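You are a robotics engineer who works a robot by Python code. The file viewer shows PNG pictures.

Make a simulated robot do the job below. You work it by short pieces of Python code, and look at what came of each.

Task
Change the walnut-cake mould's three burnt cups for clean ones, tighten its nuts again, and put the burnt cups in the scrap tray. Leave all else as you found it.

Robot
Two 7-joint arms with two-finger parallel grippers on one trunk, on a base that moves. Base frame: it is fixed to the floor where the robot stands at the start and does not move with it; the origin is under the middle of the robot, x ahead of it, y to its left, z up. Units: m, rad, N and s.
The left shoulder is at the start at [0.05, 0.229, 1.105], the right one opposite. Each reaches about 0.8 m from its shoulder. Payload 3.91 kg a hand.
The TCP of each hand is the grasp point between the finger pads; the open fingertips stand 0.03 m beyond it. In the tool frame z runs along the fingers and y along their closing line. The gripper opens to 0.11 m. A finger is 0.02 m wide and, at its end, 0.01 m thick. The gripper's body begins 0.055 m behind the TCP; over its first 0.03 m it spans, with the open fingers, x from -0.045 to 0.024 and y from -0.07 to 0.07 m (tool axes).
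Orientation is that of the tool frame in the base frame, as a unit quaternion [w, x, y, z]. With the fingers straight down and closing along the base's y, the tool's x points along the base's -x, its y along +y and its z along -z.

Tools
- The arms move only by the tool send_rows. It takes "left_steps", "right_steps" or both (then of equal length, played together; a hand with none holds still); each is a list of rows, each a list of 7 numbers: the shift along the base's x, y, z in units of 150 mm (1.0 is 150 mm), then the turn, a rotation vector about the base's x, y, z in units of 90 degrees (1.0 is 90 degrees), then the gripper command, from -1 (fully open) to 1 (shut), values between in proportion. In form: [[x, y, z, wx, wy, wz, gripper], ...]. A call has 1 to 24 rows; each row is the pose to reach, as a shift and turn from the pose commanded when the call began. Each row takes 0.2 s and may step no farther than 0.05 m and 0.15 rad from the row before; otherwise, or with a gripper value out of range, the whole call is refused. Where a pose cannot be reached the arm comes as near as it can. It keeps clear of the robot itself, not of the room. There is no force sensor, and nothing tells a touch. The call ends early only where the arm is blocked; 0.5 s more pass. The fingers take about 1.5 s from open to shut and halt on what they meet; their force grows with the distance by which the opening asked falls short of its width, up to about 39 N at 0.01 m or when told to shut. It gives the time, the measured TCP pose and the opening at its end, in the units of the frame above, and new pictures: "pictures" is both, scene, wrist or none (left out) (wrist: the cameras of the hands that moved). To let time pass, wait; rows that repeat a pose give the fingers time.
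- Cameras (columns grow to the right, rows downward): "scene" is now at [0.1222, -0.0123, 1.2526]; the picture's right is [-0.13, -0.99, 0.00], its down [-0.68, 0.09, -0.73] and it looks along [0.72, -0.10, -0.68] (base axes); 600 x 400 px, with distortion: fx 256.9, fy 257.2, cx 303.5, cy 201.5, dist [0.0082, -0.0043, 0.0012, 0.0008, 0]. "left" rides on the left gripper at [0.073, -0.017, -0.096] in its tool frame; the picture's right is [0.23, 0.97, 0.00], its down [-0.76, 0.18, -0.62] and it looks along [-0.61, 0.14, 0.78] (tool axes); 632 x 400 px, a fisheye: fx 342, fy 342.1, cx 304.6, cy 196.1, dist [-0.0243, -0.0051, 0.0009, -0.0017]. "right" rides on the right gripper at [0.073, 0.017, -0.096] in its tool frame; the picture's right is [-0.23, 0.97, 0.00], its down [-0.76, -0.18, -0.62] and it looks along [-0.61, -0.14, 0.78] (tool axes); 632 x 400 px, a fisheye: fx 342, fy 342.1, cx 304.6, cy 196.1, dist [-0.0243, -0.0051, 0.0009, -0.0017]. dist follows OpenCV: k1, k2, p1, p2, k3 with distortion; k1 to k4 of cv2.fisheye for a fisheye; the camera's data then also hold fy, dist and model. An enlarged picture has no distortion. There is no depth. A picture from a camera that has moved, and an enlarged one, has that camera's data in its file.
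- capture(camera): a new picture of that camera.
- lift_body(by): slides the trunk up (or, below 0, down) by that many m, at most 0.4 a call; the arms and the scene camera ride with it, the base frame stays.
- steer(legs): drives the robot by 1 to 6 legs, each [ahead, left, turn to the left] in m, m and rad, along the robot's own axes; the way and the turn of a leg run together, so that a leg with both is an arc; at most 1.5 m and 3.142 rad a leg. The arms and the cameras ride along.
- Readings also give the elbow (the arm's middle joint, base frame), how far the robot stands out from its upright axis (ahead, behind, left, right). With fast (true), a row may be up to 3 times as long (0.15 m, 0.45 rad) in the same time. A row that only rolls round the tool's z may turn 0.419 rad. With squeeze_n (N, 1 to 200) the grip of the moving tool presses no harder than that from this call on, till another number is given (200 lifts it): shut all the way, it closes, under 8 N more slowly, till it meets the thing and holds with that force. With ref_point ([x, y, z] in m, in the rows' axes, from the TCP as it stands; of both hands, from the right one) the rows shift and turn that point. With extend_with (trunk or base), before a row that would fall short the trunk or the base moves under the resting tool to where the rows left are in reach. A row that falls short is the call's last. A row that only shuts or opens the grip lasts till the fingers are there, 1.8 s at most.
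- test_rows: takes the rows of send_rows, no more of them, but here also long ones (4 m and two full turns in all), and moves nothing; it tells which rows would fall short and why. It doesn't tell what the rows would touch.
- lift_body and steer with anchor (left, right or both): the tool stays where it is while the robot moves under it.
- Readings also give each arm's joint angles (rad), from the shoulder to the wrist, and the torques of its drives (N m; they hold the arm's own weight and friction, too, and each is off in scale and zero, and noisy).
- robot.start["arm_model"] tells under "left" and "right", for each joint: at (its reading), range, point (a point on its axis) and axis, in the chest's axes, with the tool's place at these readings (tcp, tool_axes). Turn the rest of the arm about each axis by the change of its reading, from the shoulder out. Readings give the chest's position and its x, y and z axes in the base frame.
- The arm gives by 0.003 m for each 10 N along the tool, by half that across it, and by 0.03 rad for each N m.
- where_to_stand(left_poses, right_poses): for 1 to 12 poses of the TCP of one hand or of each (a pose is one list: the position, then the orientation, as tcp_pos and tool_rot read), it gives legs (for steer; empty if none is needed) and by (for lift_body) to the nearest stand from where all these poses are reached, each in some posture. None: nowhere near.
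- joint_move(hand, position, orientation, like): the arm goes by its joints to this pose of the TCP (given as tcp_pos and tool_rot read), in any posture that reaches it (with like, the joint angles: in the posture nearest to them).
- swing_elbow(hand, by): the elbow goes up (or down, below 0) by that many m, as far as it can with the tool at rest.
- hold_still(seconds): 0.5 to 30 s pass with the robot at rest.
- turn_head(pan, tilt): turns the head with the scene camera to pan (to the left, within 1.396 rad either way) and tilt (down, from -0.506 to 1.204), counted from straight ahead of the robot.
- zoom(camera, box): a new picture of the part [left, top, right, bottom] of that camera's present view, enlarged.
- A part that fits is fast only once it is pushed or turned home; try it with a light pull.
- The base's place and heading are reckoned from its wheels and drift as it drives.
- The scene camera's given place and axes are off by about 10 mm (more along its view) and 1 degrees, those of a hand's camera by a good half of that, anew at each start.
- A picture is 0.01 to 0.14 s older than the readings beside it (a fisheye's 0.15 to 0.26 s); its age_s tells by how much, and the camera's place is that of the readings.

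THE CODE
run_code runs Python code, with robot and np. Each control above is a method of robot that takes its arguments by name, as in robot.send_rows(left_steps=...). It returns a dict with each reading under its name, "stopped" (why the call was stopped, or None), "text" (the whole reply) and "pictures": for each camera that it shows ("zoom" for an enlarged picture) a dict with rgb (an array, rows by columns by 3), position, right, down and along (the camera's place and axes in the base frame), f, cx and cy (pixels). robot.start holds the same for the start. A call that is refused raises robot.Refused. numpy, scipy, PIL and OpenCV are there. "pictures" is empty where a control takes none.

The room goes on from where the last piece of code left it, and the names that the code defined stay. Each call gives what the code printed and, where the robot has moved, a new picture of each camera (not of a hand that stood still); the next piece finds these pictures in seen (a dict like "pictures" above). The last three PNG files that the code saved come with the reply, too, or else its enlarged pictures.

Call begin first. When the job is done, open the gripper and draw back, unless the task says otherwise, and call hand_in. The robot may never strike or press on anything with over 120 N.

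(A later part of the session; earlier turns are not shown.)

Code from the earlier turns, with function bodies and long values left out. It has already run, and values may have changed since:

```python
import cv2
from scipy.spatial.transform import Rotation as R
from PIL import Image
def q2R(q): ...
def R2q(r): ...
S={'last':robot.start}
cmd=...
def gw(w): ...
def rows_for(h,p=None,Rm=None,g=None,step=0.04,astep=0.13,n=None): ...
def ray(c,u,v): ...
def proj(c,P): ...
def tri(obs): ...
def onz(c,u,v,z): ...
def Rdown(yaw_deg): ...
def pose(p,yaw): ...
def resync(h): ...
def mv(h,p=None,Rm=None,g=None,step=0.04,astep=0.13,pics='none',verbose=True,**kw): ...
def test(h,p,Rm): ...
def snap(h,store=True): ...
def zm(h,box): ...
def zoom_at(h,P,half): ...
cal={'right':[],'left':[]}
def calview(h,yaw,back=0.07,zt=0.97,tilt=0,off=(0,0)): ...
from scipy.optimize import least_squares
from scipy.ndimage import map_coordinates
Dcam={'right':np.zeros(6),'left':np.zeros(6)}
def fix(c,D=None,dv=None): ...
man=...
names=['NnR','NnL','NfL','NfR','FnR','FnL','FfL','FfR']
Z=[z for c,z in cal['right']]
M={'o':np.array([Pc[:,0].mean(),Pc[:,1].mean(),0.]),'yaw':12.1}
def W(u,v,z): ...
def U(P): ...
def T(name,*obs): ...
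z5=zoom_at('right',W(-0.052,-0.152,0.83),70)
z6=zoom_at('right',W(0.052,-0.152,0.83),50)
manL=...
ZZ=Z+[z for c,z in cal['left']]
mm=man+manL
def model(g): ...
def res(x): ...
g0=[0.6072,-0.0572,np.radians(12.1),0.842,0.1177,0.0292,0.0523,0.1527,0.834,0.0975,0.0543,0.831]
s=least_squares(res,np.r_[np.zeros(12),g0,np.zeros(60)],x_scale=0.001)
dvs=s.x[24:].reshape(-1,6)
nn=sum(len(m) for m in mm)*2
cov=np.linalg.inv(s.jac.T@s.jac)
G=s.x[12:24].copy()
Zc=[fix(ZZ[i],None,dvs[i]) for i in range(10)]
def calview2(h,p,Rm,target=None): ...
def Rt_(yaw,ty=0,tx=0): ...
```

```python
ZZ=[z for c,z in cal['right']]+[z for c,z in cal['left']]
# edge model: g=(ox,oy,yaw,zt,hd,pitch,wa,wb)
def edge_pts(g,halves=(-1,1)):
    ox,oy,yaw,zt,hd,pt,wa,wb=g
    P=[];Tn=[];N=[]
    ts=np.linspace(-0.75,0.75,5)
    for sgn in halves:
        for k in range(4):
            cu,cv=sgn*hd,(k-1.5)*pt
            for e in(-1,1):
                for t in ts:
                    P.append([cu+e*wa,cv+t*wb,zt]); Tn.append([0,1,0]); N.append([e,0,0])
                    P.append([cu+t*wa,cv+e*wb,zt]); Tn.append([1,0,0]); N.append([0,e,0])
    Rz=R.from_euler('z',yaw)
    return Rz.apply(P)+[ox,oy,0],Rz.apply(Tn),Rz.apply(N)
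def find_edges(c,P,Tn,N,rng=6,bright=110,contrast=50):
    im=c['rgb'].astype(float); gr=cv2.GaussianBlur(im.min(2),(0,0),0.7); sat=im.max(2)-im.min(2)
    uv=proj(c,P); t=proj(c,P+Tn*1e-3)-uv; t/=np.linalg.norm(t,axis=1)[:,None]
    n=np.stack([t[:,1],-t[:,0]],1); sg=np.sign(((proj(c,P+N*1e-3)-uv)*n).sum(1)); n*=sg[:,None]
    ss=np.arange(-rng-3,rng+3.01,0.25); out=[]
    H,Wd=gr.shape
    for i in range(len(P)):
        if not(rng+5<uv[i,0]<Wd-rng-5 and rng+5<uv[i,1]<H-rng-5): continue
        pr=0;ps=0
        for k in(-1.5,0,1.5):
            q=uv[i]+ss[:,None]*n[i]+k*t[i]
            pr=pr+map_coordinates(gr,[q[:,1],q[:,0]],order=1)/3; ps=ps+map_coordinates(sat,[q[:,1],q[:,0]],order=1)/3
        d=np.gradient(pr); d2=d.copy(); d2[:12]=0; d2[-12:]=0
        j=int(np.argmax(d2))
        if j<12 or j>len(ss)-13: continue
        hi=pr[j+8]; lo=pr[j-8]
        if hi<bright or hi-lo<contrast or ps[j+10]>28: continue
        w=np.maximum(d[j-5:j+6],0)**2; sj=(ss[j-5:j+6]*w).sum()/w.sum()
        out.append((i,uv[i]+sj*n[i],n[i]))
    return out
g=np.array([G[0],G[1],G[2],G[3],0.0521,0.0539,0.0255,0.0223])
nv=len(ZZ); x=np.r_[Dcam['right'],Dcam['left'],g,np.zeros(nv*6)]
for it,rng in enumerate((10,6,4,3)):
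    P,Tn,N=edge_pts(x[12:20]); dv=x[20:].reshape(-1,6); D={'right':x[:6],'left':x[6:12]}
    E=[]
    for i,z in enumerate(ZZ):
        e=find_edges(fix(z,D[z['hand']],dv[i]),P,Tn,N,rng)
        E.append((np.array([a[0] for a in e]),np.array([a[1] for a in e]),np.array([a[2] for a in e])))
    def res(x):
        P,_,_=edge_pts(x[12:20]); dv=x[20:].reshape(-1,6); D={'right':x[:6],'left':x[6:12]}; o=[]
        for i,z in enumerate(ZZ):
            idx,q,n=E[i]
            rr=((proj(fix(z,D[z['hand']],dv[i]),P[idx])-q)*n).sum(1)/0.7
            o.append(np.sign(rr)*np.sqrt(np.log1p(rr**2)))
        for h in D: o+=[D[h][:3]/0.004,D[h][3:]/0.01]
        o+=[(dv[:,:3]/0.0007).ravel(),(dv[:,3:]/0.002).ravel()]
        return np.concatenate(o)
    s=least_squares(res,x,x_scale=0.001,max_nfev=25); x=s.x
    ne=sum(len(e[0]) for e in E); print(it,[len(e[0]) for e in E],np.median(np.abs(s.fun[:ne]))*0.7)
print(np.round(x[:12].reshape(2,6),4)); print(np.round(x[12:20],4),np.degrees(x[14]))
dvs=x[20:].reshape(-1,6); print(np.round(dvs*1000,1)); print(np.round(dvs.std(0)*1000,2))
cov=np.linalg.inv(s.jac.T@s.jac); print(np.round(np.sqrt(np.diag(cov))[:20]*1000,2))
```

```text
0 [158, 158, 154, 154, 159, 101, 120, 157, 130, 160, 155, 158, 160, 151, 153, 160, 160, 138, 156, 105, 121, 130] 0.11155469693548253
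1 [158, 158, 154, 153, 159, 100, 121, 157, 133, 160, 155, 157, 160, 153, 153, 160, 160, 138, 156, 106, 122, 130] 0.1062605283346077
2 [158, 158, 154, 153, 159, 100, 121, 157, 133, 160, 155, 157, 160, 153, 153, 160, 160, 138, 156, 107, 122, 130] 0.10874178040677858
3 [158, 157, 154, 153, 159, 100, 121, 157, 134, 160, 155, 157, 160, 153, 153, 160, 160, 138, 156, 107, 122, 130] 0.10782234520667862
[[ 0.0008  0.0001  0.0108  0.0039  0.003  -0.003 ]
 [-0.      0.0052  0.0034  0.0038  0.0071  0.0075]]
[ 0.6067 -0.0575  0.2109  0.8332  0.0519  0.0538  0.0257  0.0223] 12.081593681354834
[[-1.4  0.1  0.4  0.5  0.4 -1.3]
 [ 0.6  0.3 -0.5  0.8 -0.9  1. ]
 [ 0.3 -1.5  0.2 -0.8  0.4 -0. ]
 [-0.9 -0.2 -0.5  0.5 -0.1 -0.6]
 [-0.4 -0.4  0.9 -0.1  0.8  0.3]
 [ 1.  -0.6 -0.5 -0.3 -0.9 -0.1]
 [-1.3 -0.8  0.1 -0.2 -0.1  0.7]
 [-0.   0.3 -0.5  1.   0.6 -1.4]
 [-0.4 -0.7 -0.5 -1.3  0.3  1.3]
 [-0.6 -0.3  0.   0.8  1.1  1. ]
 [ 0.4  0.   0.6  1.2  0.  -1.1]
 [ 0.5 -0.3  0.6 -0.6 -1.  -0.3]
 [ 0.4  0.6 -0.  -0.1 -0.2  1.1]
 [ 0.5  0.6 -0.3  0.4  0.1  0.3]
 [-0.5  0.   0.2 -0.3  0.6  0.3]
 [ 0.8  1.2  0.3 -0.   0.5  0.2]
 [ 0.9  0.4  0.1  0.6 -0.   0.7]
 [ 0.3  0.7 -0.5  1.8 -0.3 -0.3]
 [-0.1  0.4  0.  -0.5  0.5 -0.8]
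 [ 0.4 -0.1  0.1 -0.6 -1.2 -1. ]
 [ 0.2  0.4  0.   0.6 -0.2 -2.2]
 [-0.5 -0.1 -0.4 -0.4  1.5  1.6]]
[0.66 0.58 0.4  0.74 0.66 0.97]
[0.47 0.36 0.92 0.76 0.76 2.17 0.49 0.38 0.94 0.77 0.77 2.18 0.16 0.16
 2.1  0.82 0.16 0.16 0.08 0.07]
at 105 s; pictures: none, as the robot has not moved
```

```python
Dcam['right']=x[:6].copy(); Dcam['left']=x[6:12].copy(); g_fit=x[12:20].copy()
M['o']=np.array([g_fit[0],g_fit[1],0]); M['yaw']=np.degrees(g_fit[2]); ZT=g_fit[3]
Zc=[fix(ZZ[i],None,dvs[i]) for i in range(nv)]
old=list(range(5))+list(range(11,16))
for n in names+['sNL','sNR','sFL','sFR','hL','hR']:
    P,e=tri([(Zc[old[i]],*m[n]) for i,m in enumerate(mm) if n in m]); print(n,np.round(U(P)*1000,1),e)
def draw(c,polys,name=None,col=(255,0,0),im=None,scale=1):
    im=(c['rgb'].copy() if scale==1 else cv2.resize(c['rgb'],None,fx=scale,fy=scale,interpolation=cv2.INTER_CUBIC)) if im is None else im
    im=np.ascontiguousarray(im)
    for pl in polys:
        uv=(proj(c,np.array(pl))+0.5)*scale-0.5
        if len(uv)==1: cv2.circle(im,tuple(int(a) for a in np.round(uv[0]*16)),32,col,1,cv2.LINE_AA,4)
        else: cv2.polylines(im,[np.round(uv*16).astype(np.int32)],False,col,1,cv2.LINE_AA,4)
    if name: Image.fromarray(im).save(name)
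    return im
def finger_polys(c,w=0.11):
    o=[]
    for sg in(-1,1):
        pts=[[0.01,sg*w/2,-0.02],[0.01,sg*w/2,0.03],[-0.01,sg*w/2,0.03],[-0.01,sg*w/2,-0.02]]
        o.append(c['tcp']+c['Rt'].apply(pts))
        o.append(c['tcp']+c['Rt'].apply([[0.01,sg*w/2,0.03],[0.01,sg*(w/2+0.01),0.03],[0.01,sg*(w/2+0.01),0.0]]))
    return o
for h in('right','left'):
    c=fix(cal[h][0][0]); draw(c,finger_polys(c),h+'_f.png',scale=2)
```

```text
NnR [ -80.9 -117.   833.7] [0.9, 0.9, 0.4, 0.2, 0.4, 0.3, 0.4, 0.7, 0.6]
NnL [-81.  116.9 833.6] [0.6, 0.4, 0.4, 0.3, 1.4, 0.6, 0.7, 0.4, 0.6]
NfL [-22.9 117.2 833.3] [0.9, 0.7, 0.3, 0.6, 1.2, 0.4, 0.2, 0.9, 1.4]
NfR [ -23.4 -116.6  832.6] [1.0, 1.1, 4.3, 1.4, 1.2, 0.7, 1.0, 3.2]
FnR [  23.  -117.   833.4] [0.8, 2.0, 0.2, 1.1, 0.5, 1.2, 0.3, 0.8, 0.7]
FnL [ 23.3 116.4 833.3] [1.2, 0.8, 0.7, 0.6, 1.2, 5.1, 0.8, 0.9, 0.8]
FfL [ 81.2 116.9 833.4] [0.7, 0.2, 0.1, 0.3, 0.9, 0.7, 0.5, 0.3, 0.1]
FfR [  81.3 -116.8  833.6] [0.3, 1.6, 0.7, 0.4, 0.7, 0.4, 0.6]
sNL [-51.8 151.6 824.9] [0.0, 0.1, 0.1, 0.1]
sNR [ -51.5 -151.5  825.5] [0.2, 0.1, 0.3, 0.3, 0.6, 0.3]
sFL [ 51.7 151.8 824.6] [0.4, 0.4]
sFR [  51.6 -151.   825.3] [0.1, 0.2, 0.3, 0.3]
hL [ 96.8  53.8 822.6] [0.5, 0.4, 0.2, 0.3, 0.2, 0.3, 0.3, 0.4, 0.3]
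hR [ 96.9 -53.9 822.4] [0.3, 0.4, 0.1, 0.6, 0.1, 0.1, 0.2]
at 105 s; pictures: right_f.png, left_f.png
```

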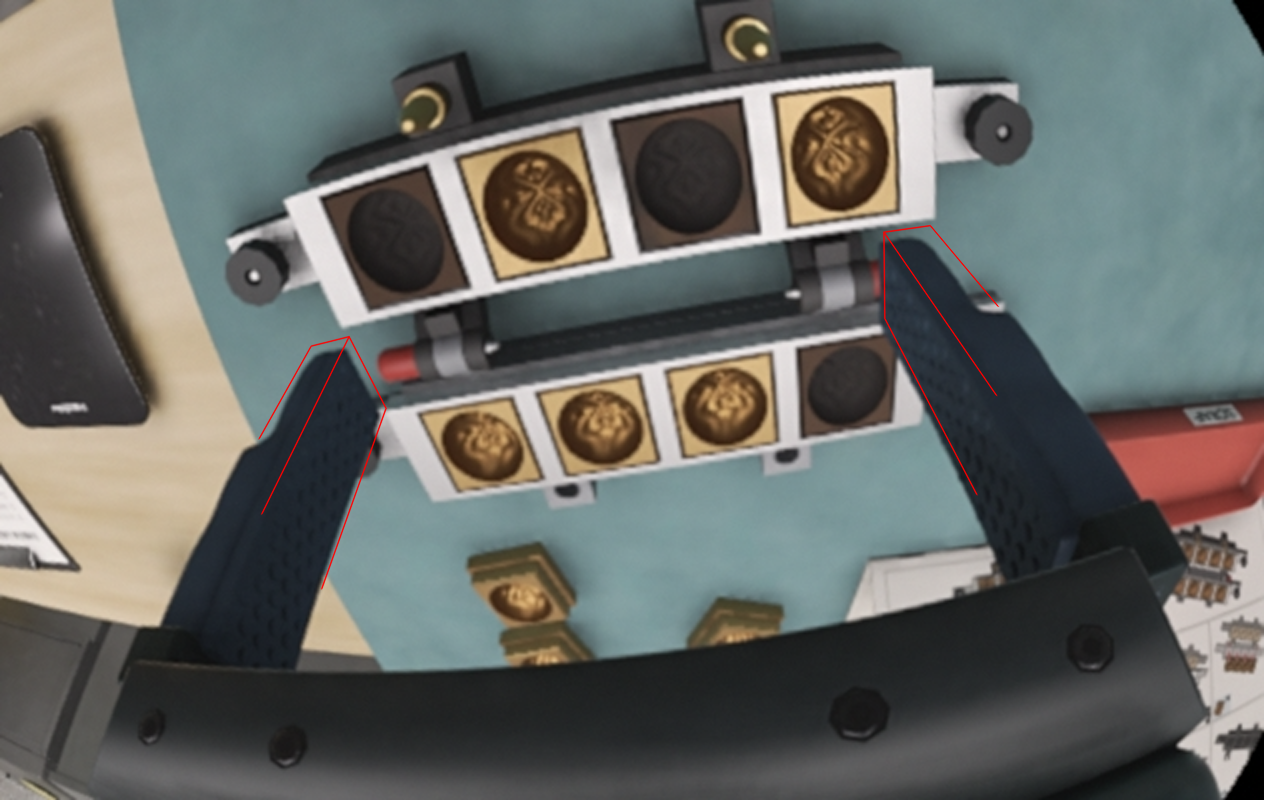

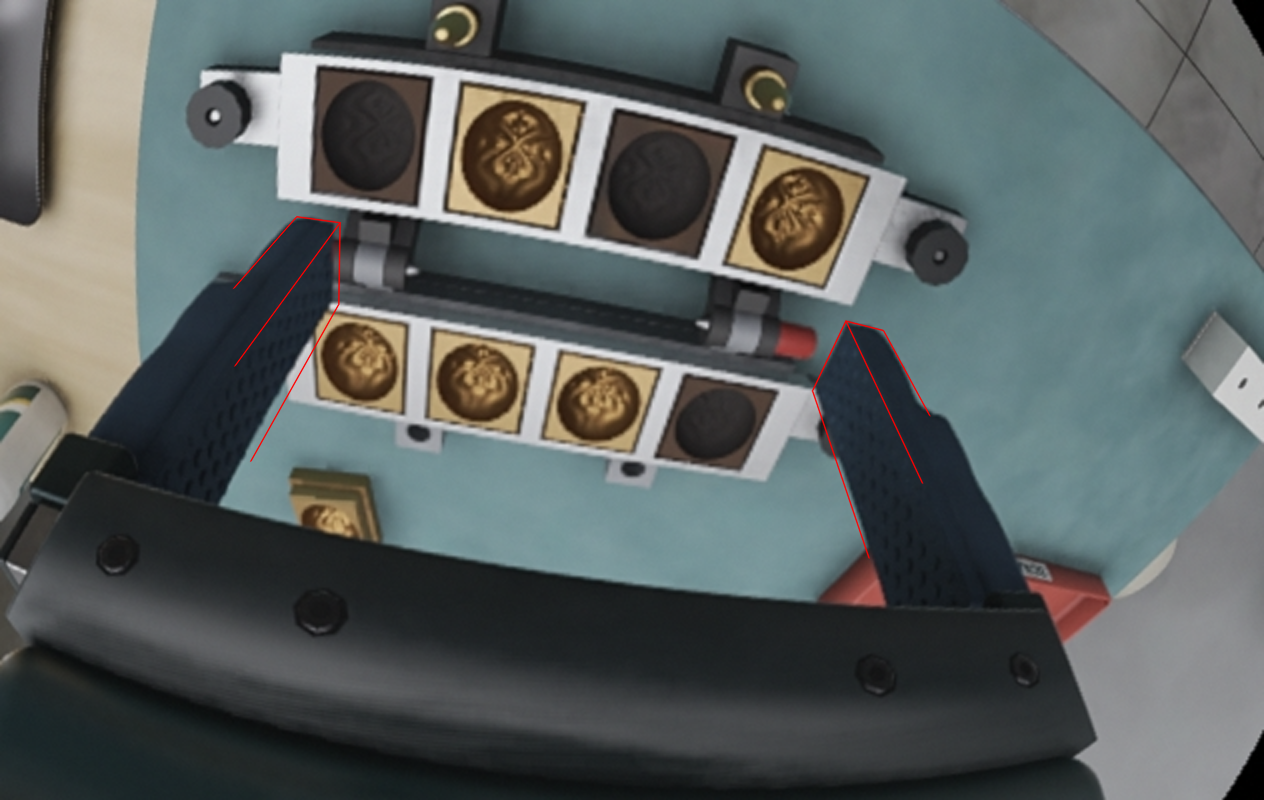

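```python
def onplane(c,u,v,axis,val):
    o,d=ray(c,u,v); o2=U(o); d2=R.from_euler('z',-M['yaw'],degrees=True).apply(d)
    return o2+d2*(val-o2[axis])/d2[axis]
c5=fix(z5); c6=fix(z6)
print('stud',np.round(U(onz(c5,326,340,0.825))*1000,1),np.round(U(onz(c6,316,333,0.825))*1000,1))
def shift_to(c,uv,Pw):
    c=dict(c); p=onz(c,*uv,Pw[2]); c['position']=c['position']+(Pw-p); return c
c5=shift_to(c5,(326,340),W(-0.0518,-0.1515,0.825))
for zt in(0.826,0.827,0.828):
    print(zt,[np.round(U(onz(c5,*uv,zt))*1000,1)[:2].tolist() for uv in[(225,345),(428,350),(327,266),(326,424),(296,347),(356,347),(326,372)]])
print('nut bottom',np.round(onplane(c5,325,213,0,-0.0518-0.014)*1000,1))
for zt in(0.812,0.813,0.814,0.815): print('tab',zt,[np.round(U(onz(c5,*uv,zt))*1000,1)[:2].tolist() for uv in[(200,218),(538,152),(574,329),(430,354)]])
# tab corners from the end views
A=Zc[16]; B=Zc[9]
T2=lambda *o: (np.round(U(tri(o)[0])*1000,1),tri(o)[1])
print('FL tab corners',T2((Zc[16],521,15),(Zc[17],459,13)), T2((Zc[16],614,41),(Zc[6],598,411)))
print('tabNR',T2((c5,200,218),(Zc[13],476,25))) 
```

```text
stud [ -53.1 -150.9  825. ] [  50.6 -150.8  825. ]
0.826 [[-54.8, -164.9], [-47.7, -138.1], [-64.6, -147.9], [-37.7, -155.2], [-52.3, -155.6], [-50.5, -147.6], [-47.1, -152.7]]
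0.827 [[-55.6, -164.6], [-48.5, -137.9], [-65.3, -147.7], [-38.5, -154.9], [-53.1, -155.3], [-51.2, -147.4], [-47.9, -152.5]]
0.828 [[-56.4, -164.2], [-49.3, -137.8], [-66.0, -147.5], [-39.4, -154.7], [-53.9, -155.0], [-52.0, -147.1], [-48.7, -152.2]]
nut bottom [ -65.8 -148.3  815.3]
tab 0.812 [[-66.8, -166.2], [-66.8, -118.6], [-35.5, -118.6], [-35.6, -140.3]]
tab 0.813 [[-67.4, -165.9], [-67.4, -118.5], [-36.3, -118.6], [-36.4, -140.1]]
tab 0.814 [[-68.0, -165.5], [-68.0, -118.5], [-37.1, -118.5], [-37.3, -140.0]]
tab 0.815 [[-68.7, -165.2], [-68.6, -118.5], [-38.0, -118.5], [-38.1, -139.8]]
FL tab corners (array([ 36.8, 166. , 809.6]), [0.3, 0.3]) (array([ 65. , 169.1, 830.2]), [5.9, 5.9])
tabNR (array([  22.4, -180.7,  673.5]), [28.4, 28.4])
at 105 s; pictures: none, as the robot has not moved
```

```python
mv('right',W(0.0,0.0,1.0),Rt_(-80))
mv('right',[0.72,-0.09,0.93],Rt_(12,0))
S['last']=robot.hold_still(seconds=0.6)
sp1=fix(zoom_at('right',[0.86,-0.10,0.80],70))
sp1b=fix(zoom_at('right',[0.87,0.03,0.80],55))
mv('right',[0.79,-0.09,0.93],Rt_(12,0))
S['last']=robot.hold_still(seconds=0.6)
sp2=fix(zoom_at('right',[0.86,-0.10,0.80],90))
```

```text
right t 107.8 pos [0.605, -0.0576, 0.9979] err mm [-1.7 -0.1 -2.1] aerr deg [-0.1 -0.2 -0. ] w 0.11 j7 -0.337
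right t 110.7 pos [0.72, -0.0909, 0.9292] err mm [ 0.  -0.9 -0.8] aerr deg [0.1 0.2 0.3] w 0.11 j7 -2.29
right t 112.2 pos [0.7898, -0.0895, 0.9294] err mm [-0.2  0.5 -0.6] aerr deg [0.1 0.4 0.2] w 0.11 j7 -2.559
at 113 s; pictures: scene, right, 174_zoom.png, 176_zoom.png, 180_zoom.png
```

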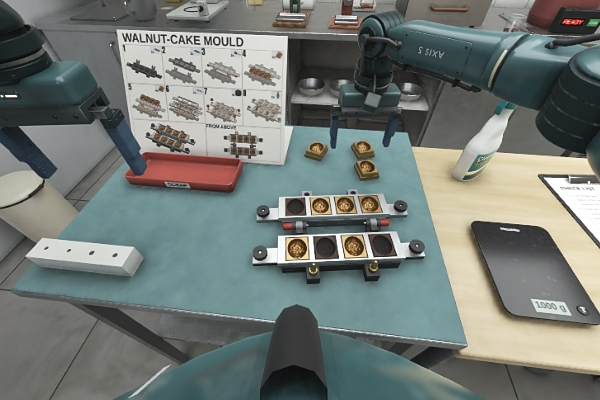

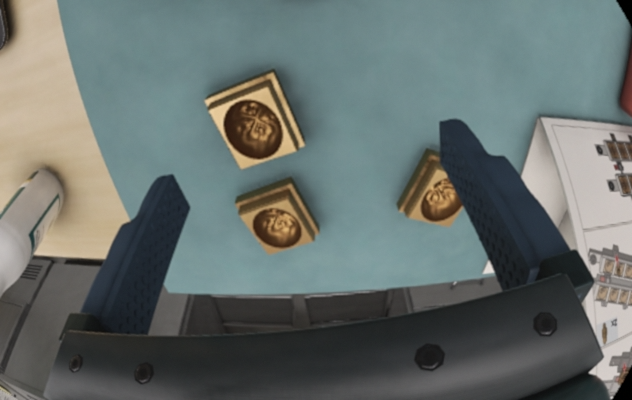

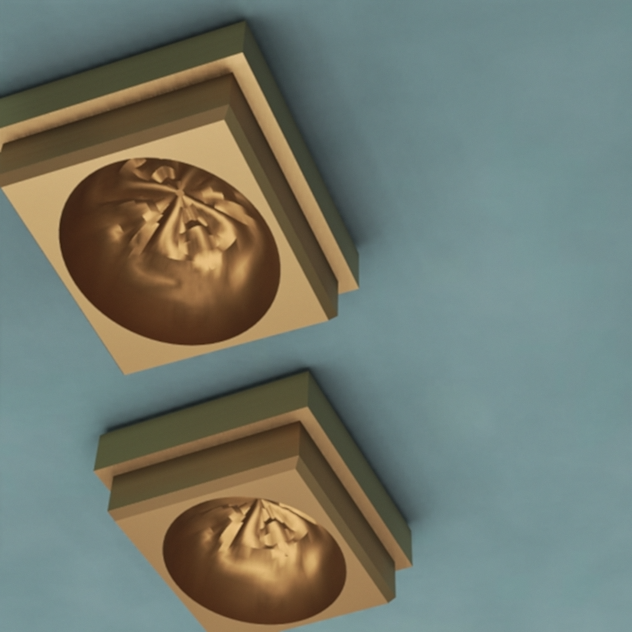

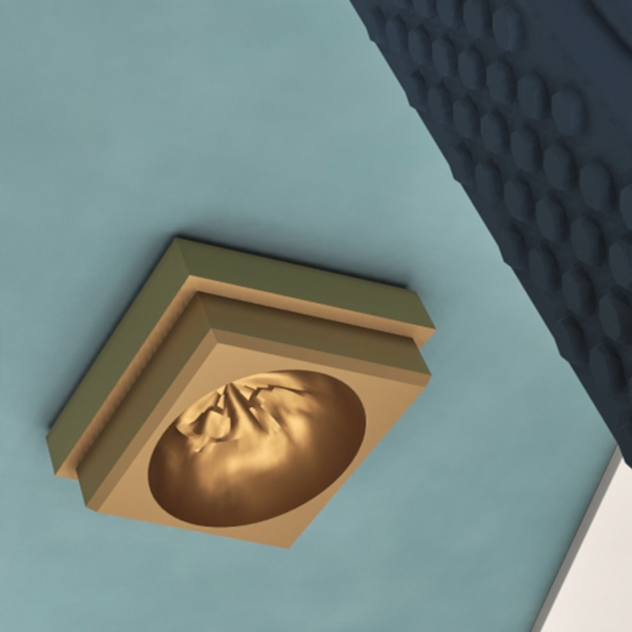

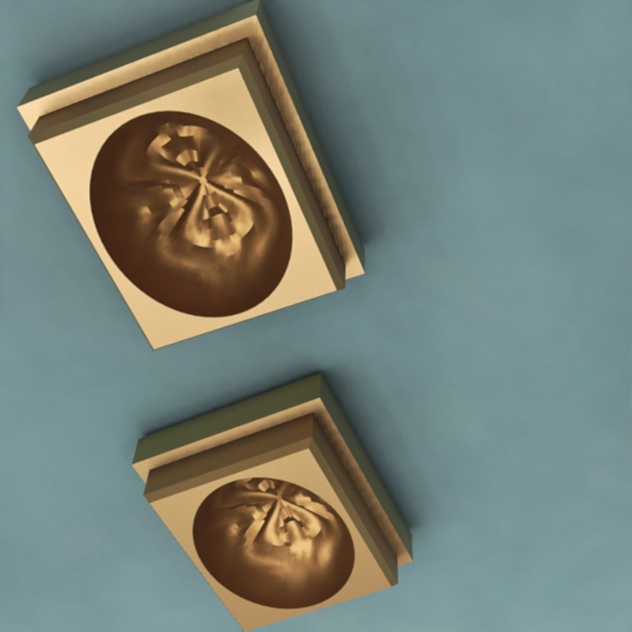

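```python
print(S['last']['right_elbow'])
pts={'3flange':((242,53),(256,14)),'3ubase':((232,73),(247,39)),'3top':((225,120),(239,68)),'3topFL':((329,320),(338,290)),'3topFR':((125,375),(153,349)),'3topNR':((3,188),(35,144)),'3flangeF':((359,288),(365,272)),
'2bot':((309,370),(322,374)),'2flange':((306,407),(320,399)),'2ubase':((300,421),(313,413)),'2top':((295,470),(309,447)),'2topFL':((388,602),(393,586)),'2topNR':((115,520),(149,502)),'2flangeF':((412,564),(413,560)),'2flangeNR':((95,470),(133,463)),'2botNR':((101,435),(139,440))}
Q={}
for k,(a,b) in pts.items():
    P,e=tri([(sp1,*a),(sp2,*b)]); Q[k]=P; print(k,np.round(P*1000,1),e)
for a,b in(('3top','3topFL'),('3top','3topNR'),('3flange','3flangeF'),('2top','2topFL'),('2top','2topNR'),('2flange','2flangeF'),('2flange','2flangeNR')):
    d=Q[b]-Q[a]; print(a,b,round(np.linalg.norm(d)*1000,1),round(np.degrees(np.arctan2(d[1],d[0])),1))
mv('right',[0.66,-0.15,0.98],Rt_(12,0))
```

```text
[0.5671, -0.2916, 1.1367]
3flange [ 777.4 -108.8  814.5] [0.9, 0.9]
3ubase [ 782.1 -110.8  813.2] [0.8, 0.8]
3top [ 783.1 -111.2  825. ] [0.8, 0.8]
3topFL [826.9 -95.7 825.3] [0.9, 0.9]
3topFR [ 840.4 -133.5  825.1] [0.7, 0.7]
3topNR [ 796.3 -148.8  825.1] [0.7, 0.7]
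3flangeF [829.  -90.4 814.9] [0.8, 0.8]
2bot [ 862.6 -100.8  802.9] [0.9, 0.9]
2flange [ 861.7 -101.   813.8] [1.0, 1.0]
2ubase [ 865.2 -102.5  814.3] [0.8, 0.8]
2top [ 864.3 -103.   827.6] [0.9, 0.9]
2topFL [908.2 -85.  826.3] [1.0, 1.0]
2topNR [ 882.1 -140.   824.9] [0.8, 0.8]
2flangeF [911.4 -79.6 814.3] [0.9, 0.9]
2flangeNR [ 879.4 -145.1  814.2] [0.9, 0.9]
2botNR [ 881.6 -145.8  802.8] [0.8, 0.8]
3top 3topFL 46.5 19.6
3top 3topNR 39.8 -70.7
3flange 3flangeF 54.8 19.6
2top 2topFL 47.4 22.3
2top 2topNR 41.1 -64.4
2flange 2flangeF 54.1 23.3
2flange 2flangeNR 47.5 -68.1
right t 114.0 pos [0.6579, -0.1492, 0.9788] err mm [-2.1  0.8 -1.2] aerr deg [0.2 0.  0. ] w 0.11 j7 -2.175
at 114 s; pictures: scene, right
```

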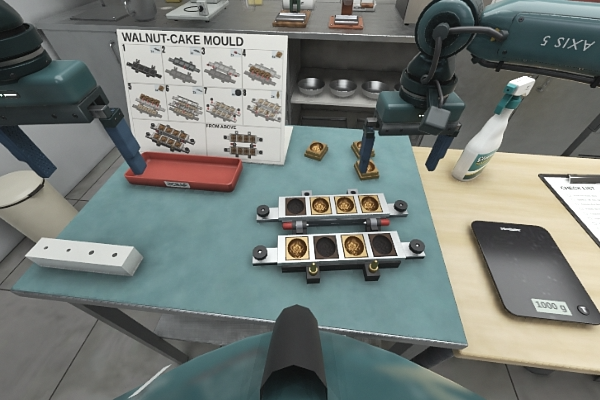

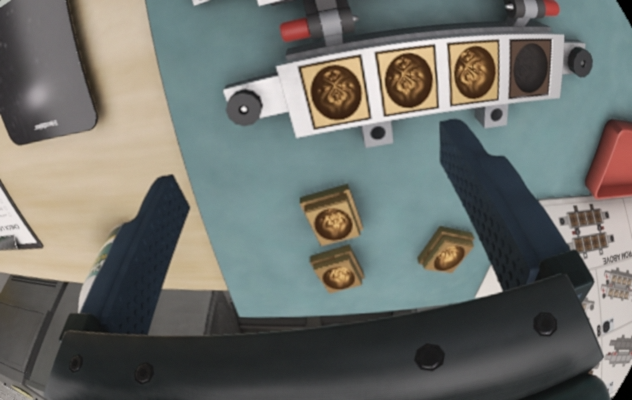

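```python
ZTAB=0.8025
def Wv(uv,z):
    uv=np.atleast_2d(uv); a=np.radians(M['yaw']); c_,s_=np.cos(a),np.sin(a)
    return np.stack([M['o'][0]+c_*uv[:,0]-s_*uv[:,1],M['o'][1]+s_*uv[:,0]+c_*uv[:,1],np.full(len(uv),z)],1)
def rect(c,z,cu,cv,hu,hv,res=0.0001):
    us=cu+hu-np.arange(int(round(2*hu/res))+1)*res; vs=cv+hv-np.arange(int(round(2*hv/res))+1)*res
    uu,vv=np.meshgrid(us,vs,indexing='ij')
    q=proj(c,Wv(np.stack([uu.ravel(),vv.ravel()],1),z)).astype(np.float32)
    im=cv2.remap(c['rgb'],q[:,0].reshape(uu.shape),q[:,1].reshape(uu.shape),cv2.INTER_CUBIC)
    return im,us,vs
def settle(t=0.5):
    S['last']=robot.hold_still(seconds=t); return S['last']
def look(h,P,half=50):
    c=snap(h,store=False); u,v=proj(fix(c),P)[0]
    u=np.clip(u,half,632-half); v=np.clip(v,half,400-half)
    return fix(zm(h,[u-half,v-half,u+half,v+half]))
def find_stud(c,P,z=0.825,rad=0.002,search=0.004):
    u0,v0,_=U(P); im,us,vs=rect(c,z,u0,v0,0.012,0.012)
    gr=np.sqrt(im.astype(np.float32).mean(2))
    k=int(rad/1e-4)+6; yy,xx=np.mgrid[-k:k+1,-k:k+1]; rr=np.hypot(xx,yy)*1e-4
    ker=(rr<=rad*0.92).astype(np.float32); ker/=ker.sum(); ring=((rr>rad*1.05)&(rr<rad+0.0006)).astype(np.float32); ker-=ring/ring.sum()
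    sc=cv2.filter2D(gr,-1,ker); m=np.hypot(*np.meshgrid(us-u0,vs-v0,indexing='ij'))<search
    i,j=np.unravel_index(np.argmax(np.where(m,sc,-1e9)),sc.shape)
    return Wv([us[i],vs[j]],z)[0],float(sc[i,j]),im
def in_tool(c,P): return c['Rt'].inv().apply(P-c['tcp'])
NUT={'NR':(-0.0518,-0.1515),'FR':(0.0518,-0.1515),'NL':(-0.0518,0.1515),'FL':(0.0518,0.1515)}
P=W(*NUT['NR'],0.825)
mv('right',[P[0],P[1],0.93],Rt_(12),g=gw(0.042))
ims=[];recs=[]
for yaw in(12,-78,-168,-250):
    mv('right',[P[0],P[1],0.872],Rt_(yaw)); settle()
    c=look('right',P,45); Ps,sc,im=find_stud(c,P); ims.append(im); recs.append((yaw,c,Ps))
    print(yaw,'stud-P',np.round((Ps-P)*1000,2),'stud-tcp',np.round((Ps-c['tcp'])*1000,2),'tool',np.round(in_tool(c,Ps)*1000,2),round(sc,1))
Image.fromarray(np.hstack(ims)).save('a.png')
```

```text
right t 115.0 pos [0.5842, -0.2157, 0.928] err mm [-3.6  0.8 -2. ] aerr deg [0.2 0.  0.1] w 0.042 j7 -2.091
right t 115.8 pos [0.5847, -0.2156, 0.8694] err mm [-3.1  0.9 -2.6] aerr deg [0.1 0.1 0. ] w 0.042 j7 -2.077
12 stud-P [-0.24  0.15 -0.  ] stud-tcp [  2.94  -0.74 -44.5 ] tool [-2.81 -1.43 44.49] 10.8
right t 119.2 pos [0.5862, -0.2171, 0.8703] err mm [-1.6 -0.6 -1.7] aerr deg [ 0.  -0.2 -0.1] w 0.042 j7 -0.506
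-78 stud-P [-0.38  0.84 -0.  ] stud-tcp [  1.3    1.45 -45.3 ] tool [ 1.16  1.45 45.3 ] 10.1
right t 122.9 pos [0.5857, -0.2174, 0.8704] err mm [-2.1 -0.9 -1.6] aerr deg [-0.   0.2 -0.2] w 0.042 j7 1.068
-168 stud-P [ 0.82 -0.03 -0.  ] stud-tcp [  2.81   0.88 -45.7 ] tool [ 3.02 -0.27 45.69] 8.4
right t 126.3 pos [0.5864, -0.2173, 0.8705] err mm [-1.4 -0.8 -1.5] aerr deg [-0.1  0.3  0.2] w 0.042 j7 2.487
-250 stud-P [ 0.8   0.58 -0.  ] stud-tcp [  2.08   1.29 -45.6 ] tool [-0.4  -2.57 45.59] 10.5
at 127 s; pictures: scene, right, a.png
```

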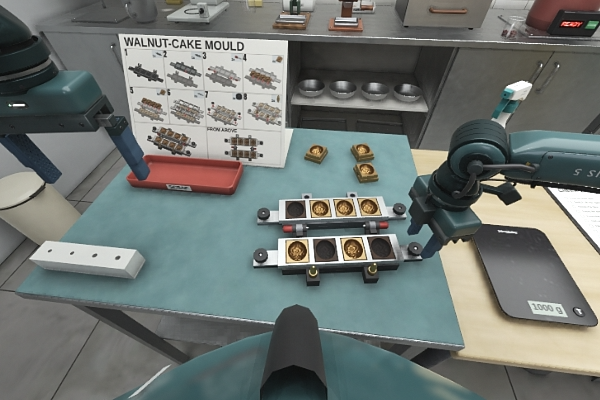

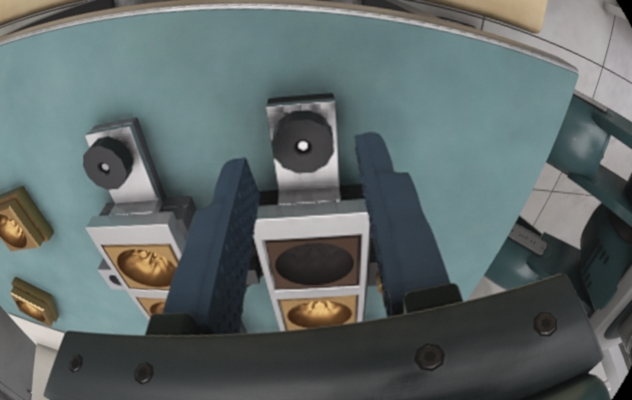

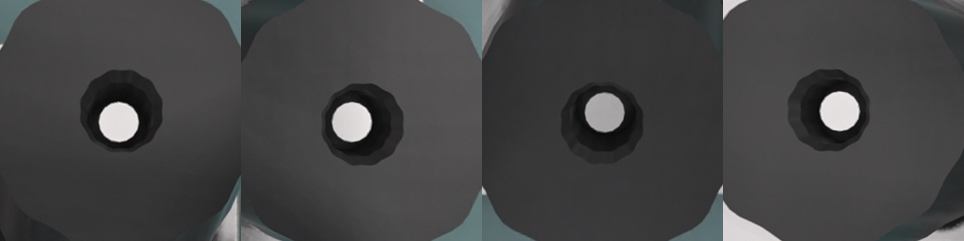

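```python
bias={'right':np.array([0.0017,0.0007,0.0017]),'left':np.array([0.0002,0.0008,-0.0007])}
def go(h,p,Rm=None,g=None,**kw): return mv(h,np.array(p,float)+bias[h],Rm,g,**kw)
def tgt(h): return cmd[h]['p']-bias[h]
def servo(h,p,Rm=None,tol=0.0007,n=3,gain=0.8,**kw):
    p=np.array(p,float)
    go(h,p,Rm,verbose=False,**kw)
    for i in range(n):
        e=p-np.array(S['last'][h+'_tcp_pos'])
        if np.abs(e).max()<tol: break
        if np.abs(e).max()>0.006: print('big err',e); break
        bias[h]+=gain*e; go(h,p,Rm,verbose=False)
    print('servo',h,'err',np.round((np.array(S['last'][h+'_tcp_pos'])-p)*1000,1),'bias',np.round(bias[h]*1000,1),'w',S['last'][h+'_width'])
def fit_mould(c,halves=(-1,1),rngs=(14,6,3),zt=None):
    g=g_fit.copy(); g[0],g[1],g[2]=M['o'][0],M['o'][1],np.radians(M['yaw'])
    if zt is not None: g[3]=zt
    for rng in rngs:
        P,Tn,N=edge_pts(g,halves); e=find_edges(c,P,Tn,N,rng)
        if len(e)<10: return None
        idx=np.array([a[0] for a in e]); q=np.array([a[1] for a in e]); n=np.array([a[2] for a in e])
        def res(x):
            gg=g.copy(); gg[:3]=x
            return ((proj(c,edge_pts(gg,halves)[0][idx])-q)*n).sum(1)
        s=least_squares(res,g[:3],loss='cauchy',x_scale=0.001); g[:3]=s.x
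    return g[0],g[1],np.degrees(g[2]),len(e),float(np.median(np.abs(s.fun)))
def mould_check(c,**kw):
    f=fit_mould(c,**kw)
    if f is None: print('no fit'); return
    print('mould shift mm',np.round((np.array(f[:2])-M['o'][:2])*1000,1),'dyaw',round(f[2]-M['yaw'],2),'n',f[3],'res',round(f[4],2)); return f
Pn=P+[0.00025,0.0004,0]
servo('right',[Pn[0],Pn[1],0.858],Rt_(-250))
servo('right',[Pn[0],Pn[1],0.8458],Rt_(-250),step=0.006)
settle()
c=look('right',P,70); Ps,sc,im=find_stud(c,P); print('tool',np.round(in_tool(c,Ps)*1000,2),'world',np.round((Ps-c['tcp'])*1000,2))
print(S['last']['right_joint torques'])
zs=zm('scene',[340,170,460,280])
```

```text
servo right err [-0.9 -0.6  1.1] bias [1.1 0.6 1.4] w 0.042
servo right err [0.2 0.3 0.5] bias [1.5 0.7 1. ] w 0.042
tool [ 0.21  0.61 21.2 ] world [ -0.56  -0.41 -21.2 ]
[10.08, -0.11, 6.67, 0.77, 0.06, 0.11, 0.05]
at 132 s; pictures: scene, right, 212_zoom.png, 213_zoom.png
```

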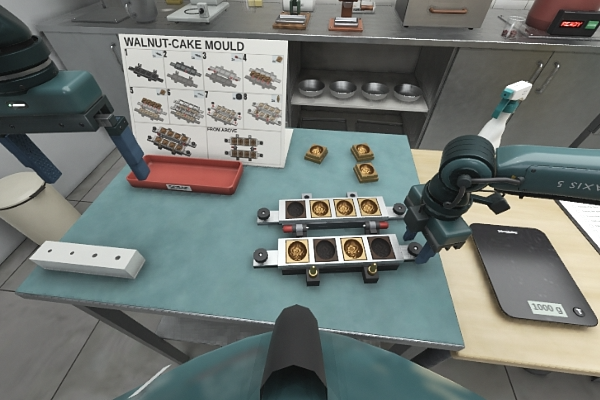

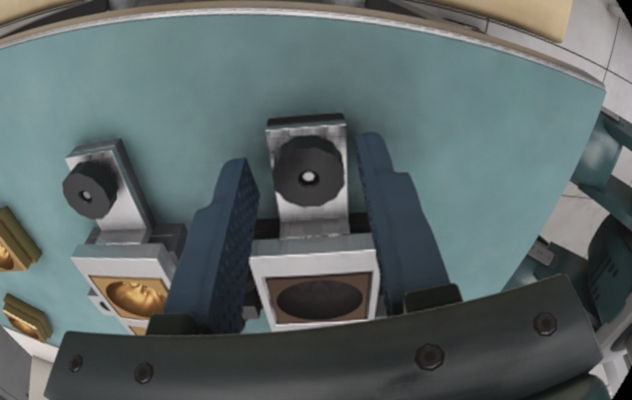

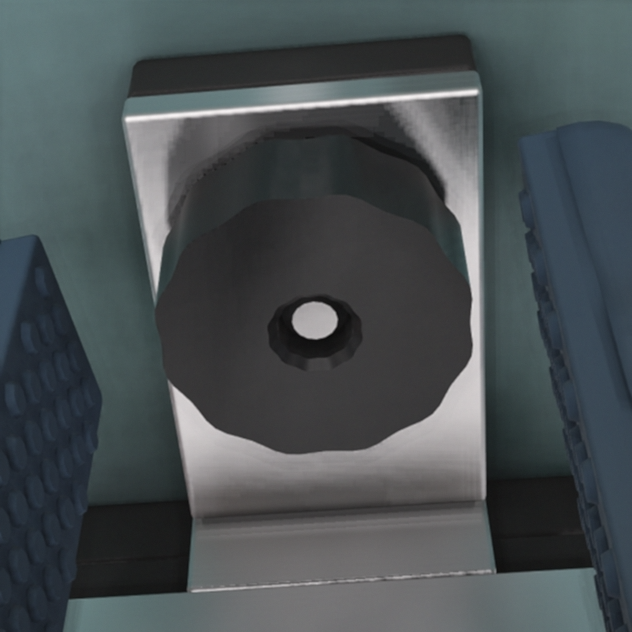

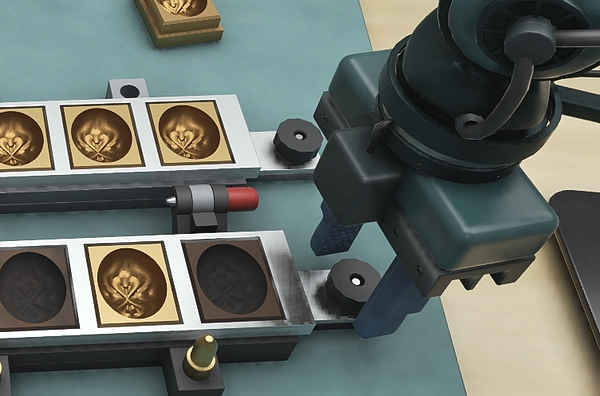

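```python
def grip(h,g,**kw):
    r=robot.send_rows(**{h+'_steps':[[0,0,0,0,0,0,float(g)]]*2},**kw); cmd[h]['g']=float(g); S['last']=r
    print('grip',h,'w',r[h+'_width'],'pos',r[h+'_tcp_pos'],r['stopped'] or ''); return r
def yaw_of(Rm):
    x=Rm.apply([-1,0,0]); return np.degrees(np.arctan2(x[1],x[0]))
def roll(h,deg,dz=0.0,astep=0.13,verbose=True):
    k=int(np.ceil(abs(deg)/150))
    for i in range(k):
        r=mv(h,cmd[h]['p']+[0,0,dz/k],R.from_euler('z',deg/k,degrees=True)*cmd[h]['R'],astep=astep,verbose=False)
    ea=(q2R(r[h+'_tool_rot'])*cmd[h]['R'].inv()).as_rotvec()
    if verbose: print('roll',deg,'yaw',round(yaw_of(cmd[h]['R']),1),'err',np.round((np.array(r[h+'_tcp_pos'])-tgt(h))*1000,1),'aerr',np.round(np.degrees(ea),1),'w',r[h+'_width'],'tq',r[h+'_joint torques'],'j7',r[h+'_joint angles'][6])
    return r
grip('right',1.0)
print(S['last']['right_joint torques'])
ims=[]
c=look('right',P,70); ims.append(rect(c,0.8265,*NUT['NR'],0.03,0.022,0.00015)[0])
for i in range(4):
    roll('right',4); c=look('right',P,70); ims.append(rect(c,0.8265,*NUT['NR'],0.03,0.022,0.00015)[0])
Image.fromarray(np.hstack(ims)).save('a.png')
zs2=zm('scene',[340,170,460,280]); Image.fromarray(zs2['rgb']).save('b.png')
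```

```text
grip right w 0.0265 pos [0.5884, -0.2172, 0.8456] 
[10.86, -0.12, 7.17, -0.29, -0.59, -0.33, 0.13]
roll 4 yaw 114.0 err [ 0.3 -1.1 -0.2] aerr [-0.1  0.3 -0.3] w 0.0265 tq [10.39, -0.18, 7.06, 0.32, -0.69, -0.15, -0.05] j7 2.429
roll 4 yaw 118.0 err [ 0.3 -1.1 -0.2] aerr [-0.1  0.3 -0.4] w 0.0265 tq [10.91, -0.35, 7.59, -0.04, -0.58, -0.13, -0.09] j7 2.361
roll 4 yaw 122.0 err [ 0.3 -1.1 -0.2] aerr [-0.1  0.3 -0.2] w 0.0265 tq [10.49, -0.13, 7.33, -0.17, -0.55, -0.12, -0.07] j7 2.29
roll 4 yaw 126.0 err [ 0.3 -1.  -0.2] aerr [-0.1  0.3 -0.1] w 0.0265 tq [10.44, -1.05, 7.49, 0.23, -0.37, -0.49, -0.04] j7 2.22
at 135 s; pictures: scene, right, a.png, b.png
```

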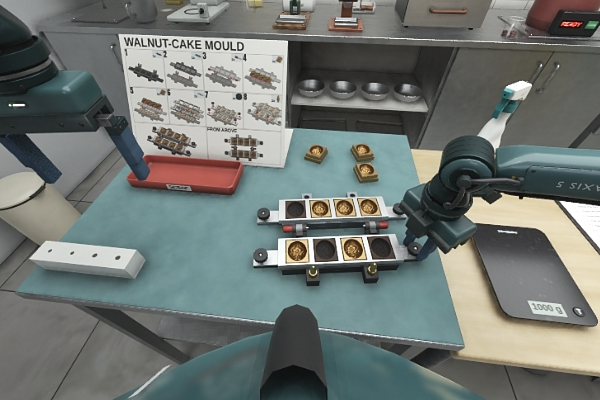

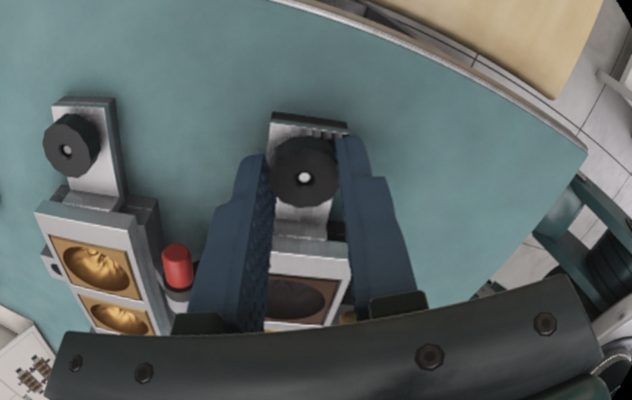

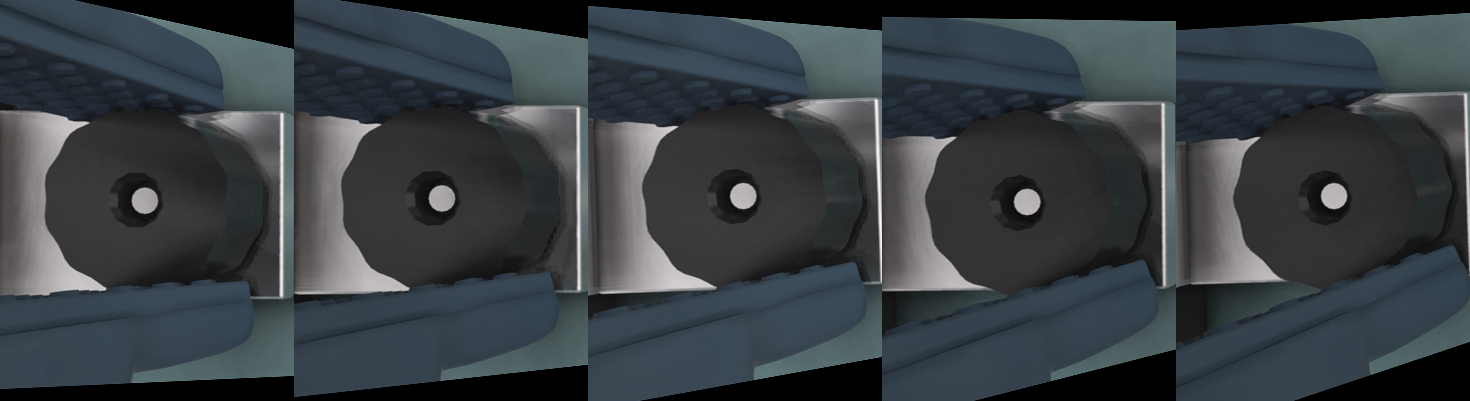

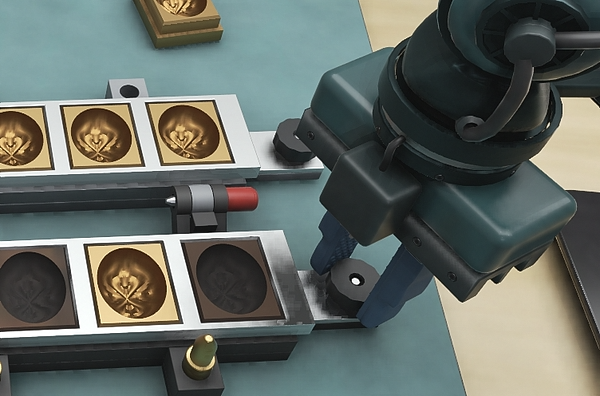

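```python
def tview(c,z,hx=0.022,hy=0.022,res=0.00015):
    # rectified in the tool's own axes at world height z; up = tool -x
    xs=-hx+np.arange(int(2*hx/res)+1)*res; ys=hy-np.arange(int(2*hy/res)+1)*res
    xx,yy=np.meshgrid(xs,ys,indexing='ij')
    Pw=c['tcp']+c['Rt'].apply(np.stack([xx.ravel(),yy.ravel(),np.full(xx.size,c['tcp'][2]-z)],1))
    q=proj(c,Pw).astype(np.float32)
    return cv2.remap(c['rgb'],q[:,0].reshape(xx.shape),q[:,1].reshape(xx.shape),cv2.INTER_CUBIC)
def gam(im,g=0.6): return (255*(im/255.)**g).astype(np.uint8)
ims=[gam(tview(c,0.8265))]; turned={'NR':16}
for i in range(3):
    roll('right',95,dz=0.0003); turned['NR']+=95
    c=look('right',P,70); Ps,sc,im=find_stud(c,P); print('  stud tool',np.round(in_tool(c,Ps)*1000,2),'world',np.round((Ps-c['tcp'])*1000,2),round(sc,1))
    ims.append(gam(tview(c,0.8265)))
Image.fromarray(np.hstack(ims)).save('a.png')
zs2=zm('scene',[340,170,460,280]); Image.fromarray(zs2['rgb']).save('b.png')
```

```text
roll 95 yaw -139.0 err [ 0.3 -1.1 -0.3] aerr [-0.1  0.1  0.2] w 0.0263 tq [10.53, -0.68, 6.94, -0.88, -0.65, -0.22, 0.01] j7 0.562
  stud tool [-0.07 -0.33 20.8 ] world [ -0.29   0.14 -20.8 ] 6.1
roll 95 yaw -44.0 err [ 0.3 -1.1 -0.5] aerr [-0.   0.3 -0.2] w 0.0266 tq [10.48, -0.11, 7.4, -0.22, -0.57, -0.28, 0.0] j7 -1.091
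  stud tool [ 1.69 -1.11 20.91] world [ -2.08   0.38 -20.9 ] 10.3
roll 95 yaw 51.0 err [-0.2  1.  -0.1] aerr [ 0.1  0.2 -0.2] w 0.0252 tq [10.34, -0.71, 6.9, -0.06, -0.1, 0.18, 0.03] j7 -2.749
  stud tool [ 1.35 -1.59 21.6 ] world [  0.32  -2.03 -21.6 ] 10.3
at 144 s; pictures: scene, right, a.png, b.png
```

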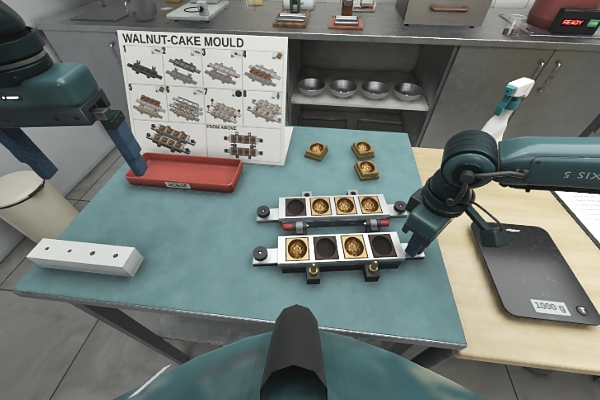

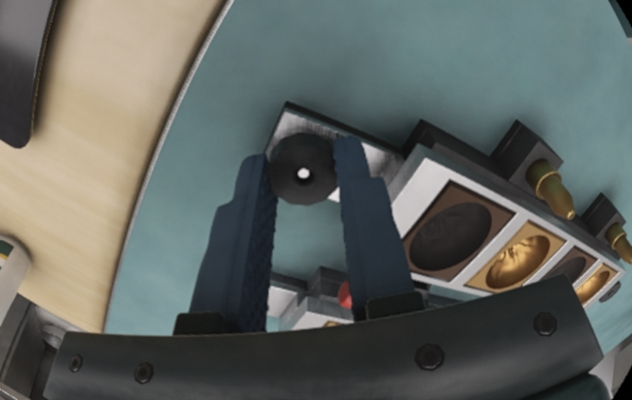

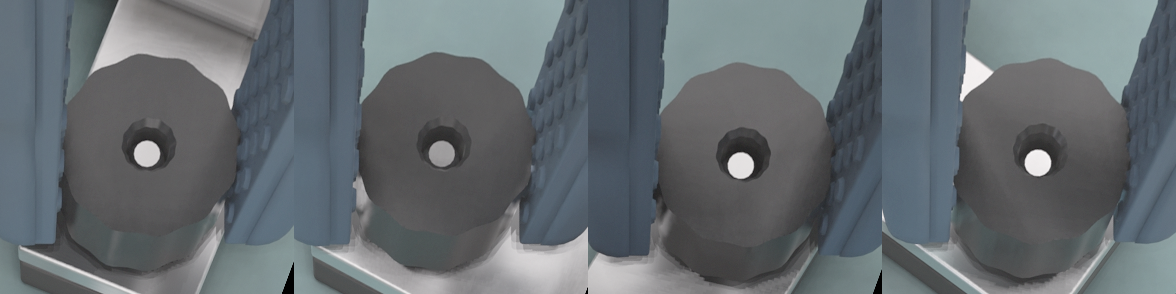

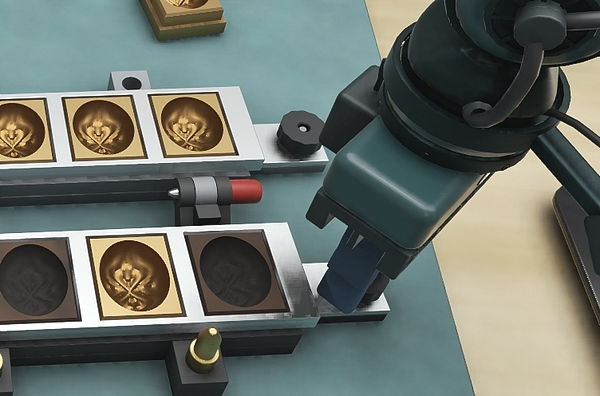

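```python
def fastroll(h,deg):
    k=int(np.ceil(abs(deg)/21.))
    rows=[[0,0,0,0,0,float(deg*i/k/90),float(cmd[h]['g'])] for i in range(1,k+1)]
    r=robot.send_rows(**{h+'_steps':rows}); S['last']=r
    cmd[h]['R']=R.from_euler('z',deg,degrees=True)*cmd[h]['R']
    if r['stopped'] or 'out of reach' in r['text']:
        print(r['text']); resync(h); raise RuntimeError('short')
    return r
print(S['last']['chest position'],S['last']['trunk travel left (down, up)'])
grip('right',gw(0.040))
print(S['last']['right_joint torques'])
c=look('right',P,70); Ps,sc,im=find_stud(c,P); print('  stud tool',np.round(in_tool(c,Ps)*1000,2),'world',np.round((Ps-c['tcp'])*1000,2),round(sc,1),np.round((Ps-P)*1000,1))
ims=[gam(tview(c,0.8265))]
for d in(-140,-146):
    r=fastroll('right',d); settle()
    print(r['chest position'],r['trunk travel left (down, up)'],r['right_joint angles'],r['right_joint torques'])
    c=look('right',P,70); Ps,sc,im=find_stud(c,P); print('  stud tool',np.round(in_tool(c,Ps)*1000,2),'world',np.round((Ps-c['tcp'])*1000,2),round(sc,1),np.round((Ps-P)*1000,1))
    ims.append(gam(tview(c,0.8265)))
mould_check(fix(snap('right',False)))
Image.fromarray(np.hstack(ims)).save('a.png')
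```

```text
[0.17, -0.0587, 1.1058] [-0.33, 0.173]
grip right w 0.04 pos [0.5879, -0.2152, 0.8466] 
[10.28, -0.18, 6.46, 0.4, 0.01, 0.1, 0.1]
  stud tool [ 1.4  -1.35 21.6 ] world [  0.13  -1.95 -21.6 ] 10.1 [ 0.2 -0.7 -0. ]
[0.1702, -0.0593, 1.1127] [-0.33, 0.173] [1.658, 0.976, -1.939, 2.075, -1.67, 1.288, -0.307] [9.86, -0.17, 6.93, 0.62, 0.05, 0.16, 0.08]
  stud tool [ 1.53 -2.38 21.71] world [ -2.44   1.52 -21.7 ] 8.4 [-1.6  2.3 -0. ]
[0.1698, -0.0582, 1.1062] [-0.33, 0.173] [1.625, 0.986, -1.878, 2.082, -1.676, 1.33, 2.241] [10.05, 0.14, 6.81, 0.93, 0.03, 0.14, 0.04]
  stud tool [ 0.31  0.51 20.8 ] world [ -0.22  -0.6  -20.8 ] 9.1 [ 1.8  0.7 -0. ]
mould shift mm [2.1 0.7] dyaw -0.01 n 53 res 0.3
at 149 s; pictures: scene, right, a.png
```

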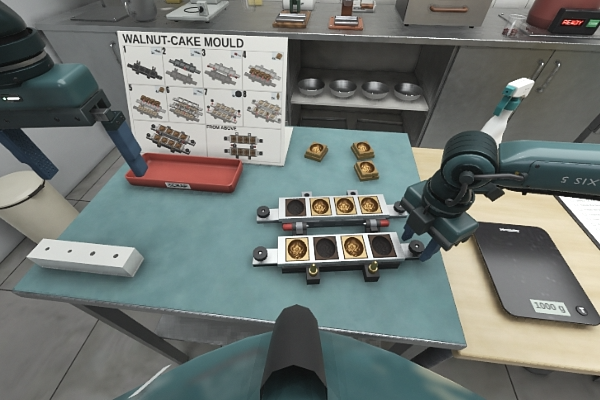

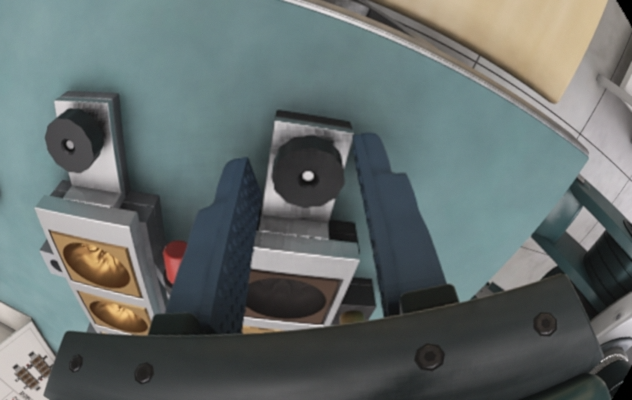

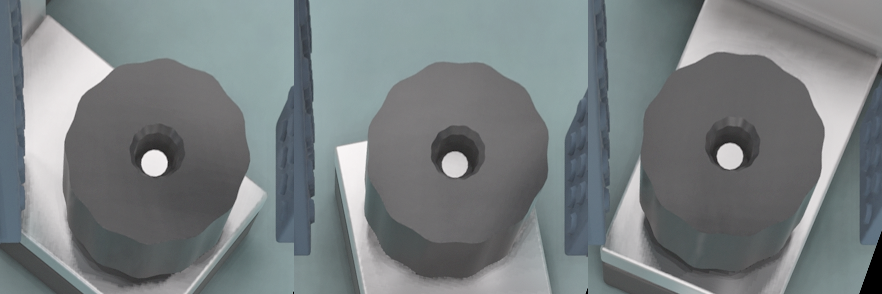

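```python
def stroke(h,deg,dz,Pn,zt,ims,release=True):
    grip(h,1.0)
    roll(h,deg,dz=dz)
    c=look(h,Pn,70); ims.append(gam(tview(c,zt+dz)))
    if release:
        grip(h,gw(0.040))
        fastroll(h,-deg)
ims=[]; sims=[]; zt=0.8272
for i in range(3):
    stroke('right',270,0.0008,P,zt,ims); turned['NR']+=270; zt+=0.0008
    settle(); c=look('right',P,70); sims.append(gam(tview(c,zt)))
Image.fromarray(np.vstack([np.hstack(ims),np.hstack(sims)])).save('a.png')
zs2=zm('scene',[385,225,445,270]); Image.fromarray(zs2['rgb']).save('b.png')
print(turned,tgt('right'))
```

```text
grip right w 0.0266 pos [0.5872, -0.2158, 0.8456] 
roll 270 yaw 35.0 err [-1.  -0.1 -1. ] aerr [-0.1  0.1  0. ] w 0.0267 tq [11.11, -1.31, 7.44, -0.36, -0.46, -0.53, 0.04] j7 -2.471
grip right w 0.0409 pos [0.5884, -0.2149, 0.8482] 
grip right w 0.0266 pos [0.5867, -0.2158, 0.8473] 
roll 270 yaw 35.0 err [ 0.2 -0.5  0. ] aerr [-0.1  0.3 -0.1] w 0.0265 tq [10.81, -1.11, 7.17, -0.97, -0.52, -0.23, 0.07] j7 -2.477
grip right w 0.0396 pos [0.5885, -0.2167, 0.8478] 
grip right w 0.0264 pos [0.5863, -0.2158, 0.8476] 
roll 270 yaw 35.0 err [-1.1  0.4 -0.6] aerr [-0.1 -0.   0.3] w 0.0265 tq [10.52, -1.89, 8.09, -0.02, -0.22, -0.87, -0.04] j7 -2.477
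grip right w 0.0404 pos [0.5884, -0.2158, 0.8486] 
{'NR': 1111} [ 0.58803211 -0.21608958  0.8491    ]
at 190 s; pictures: scene, a.png, b.png
```

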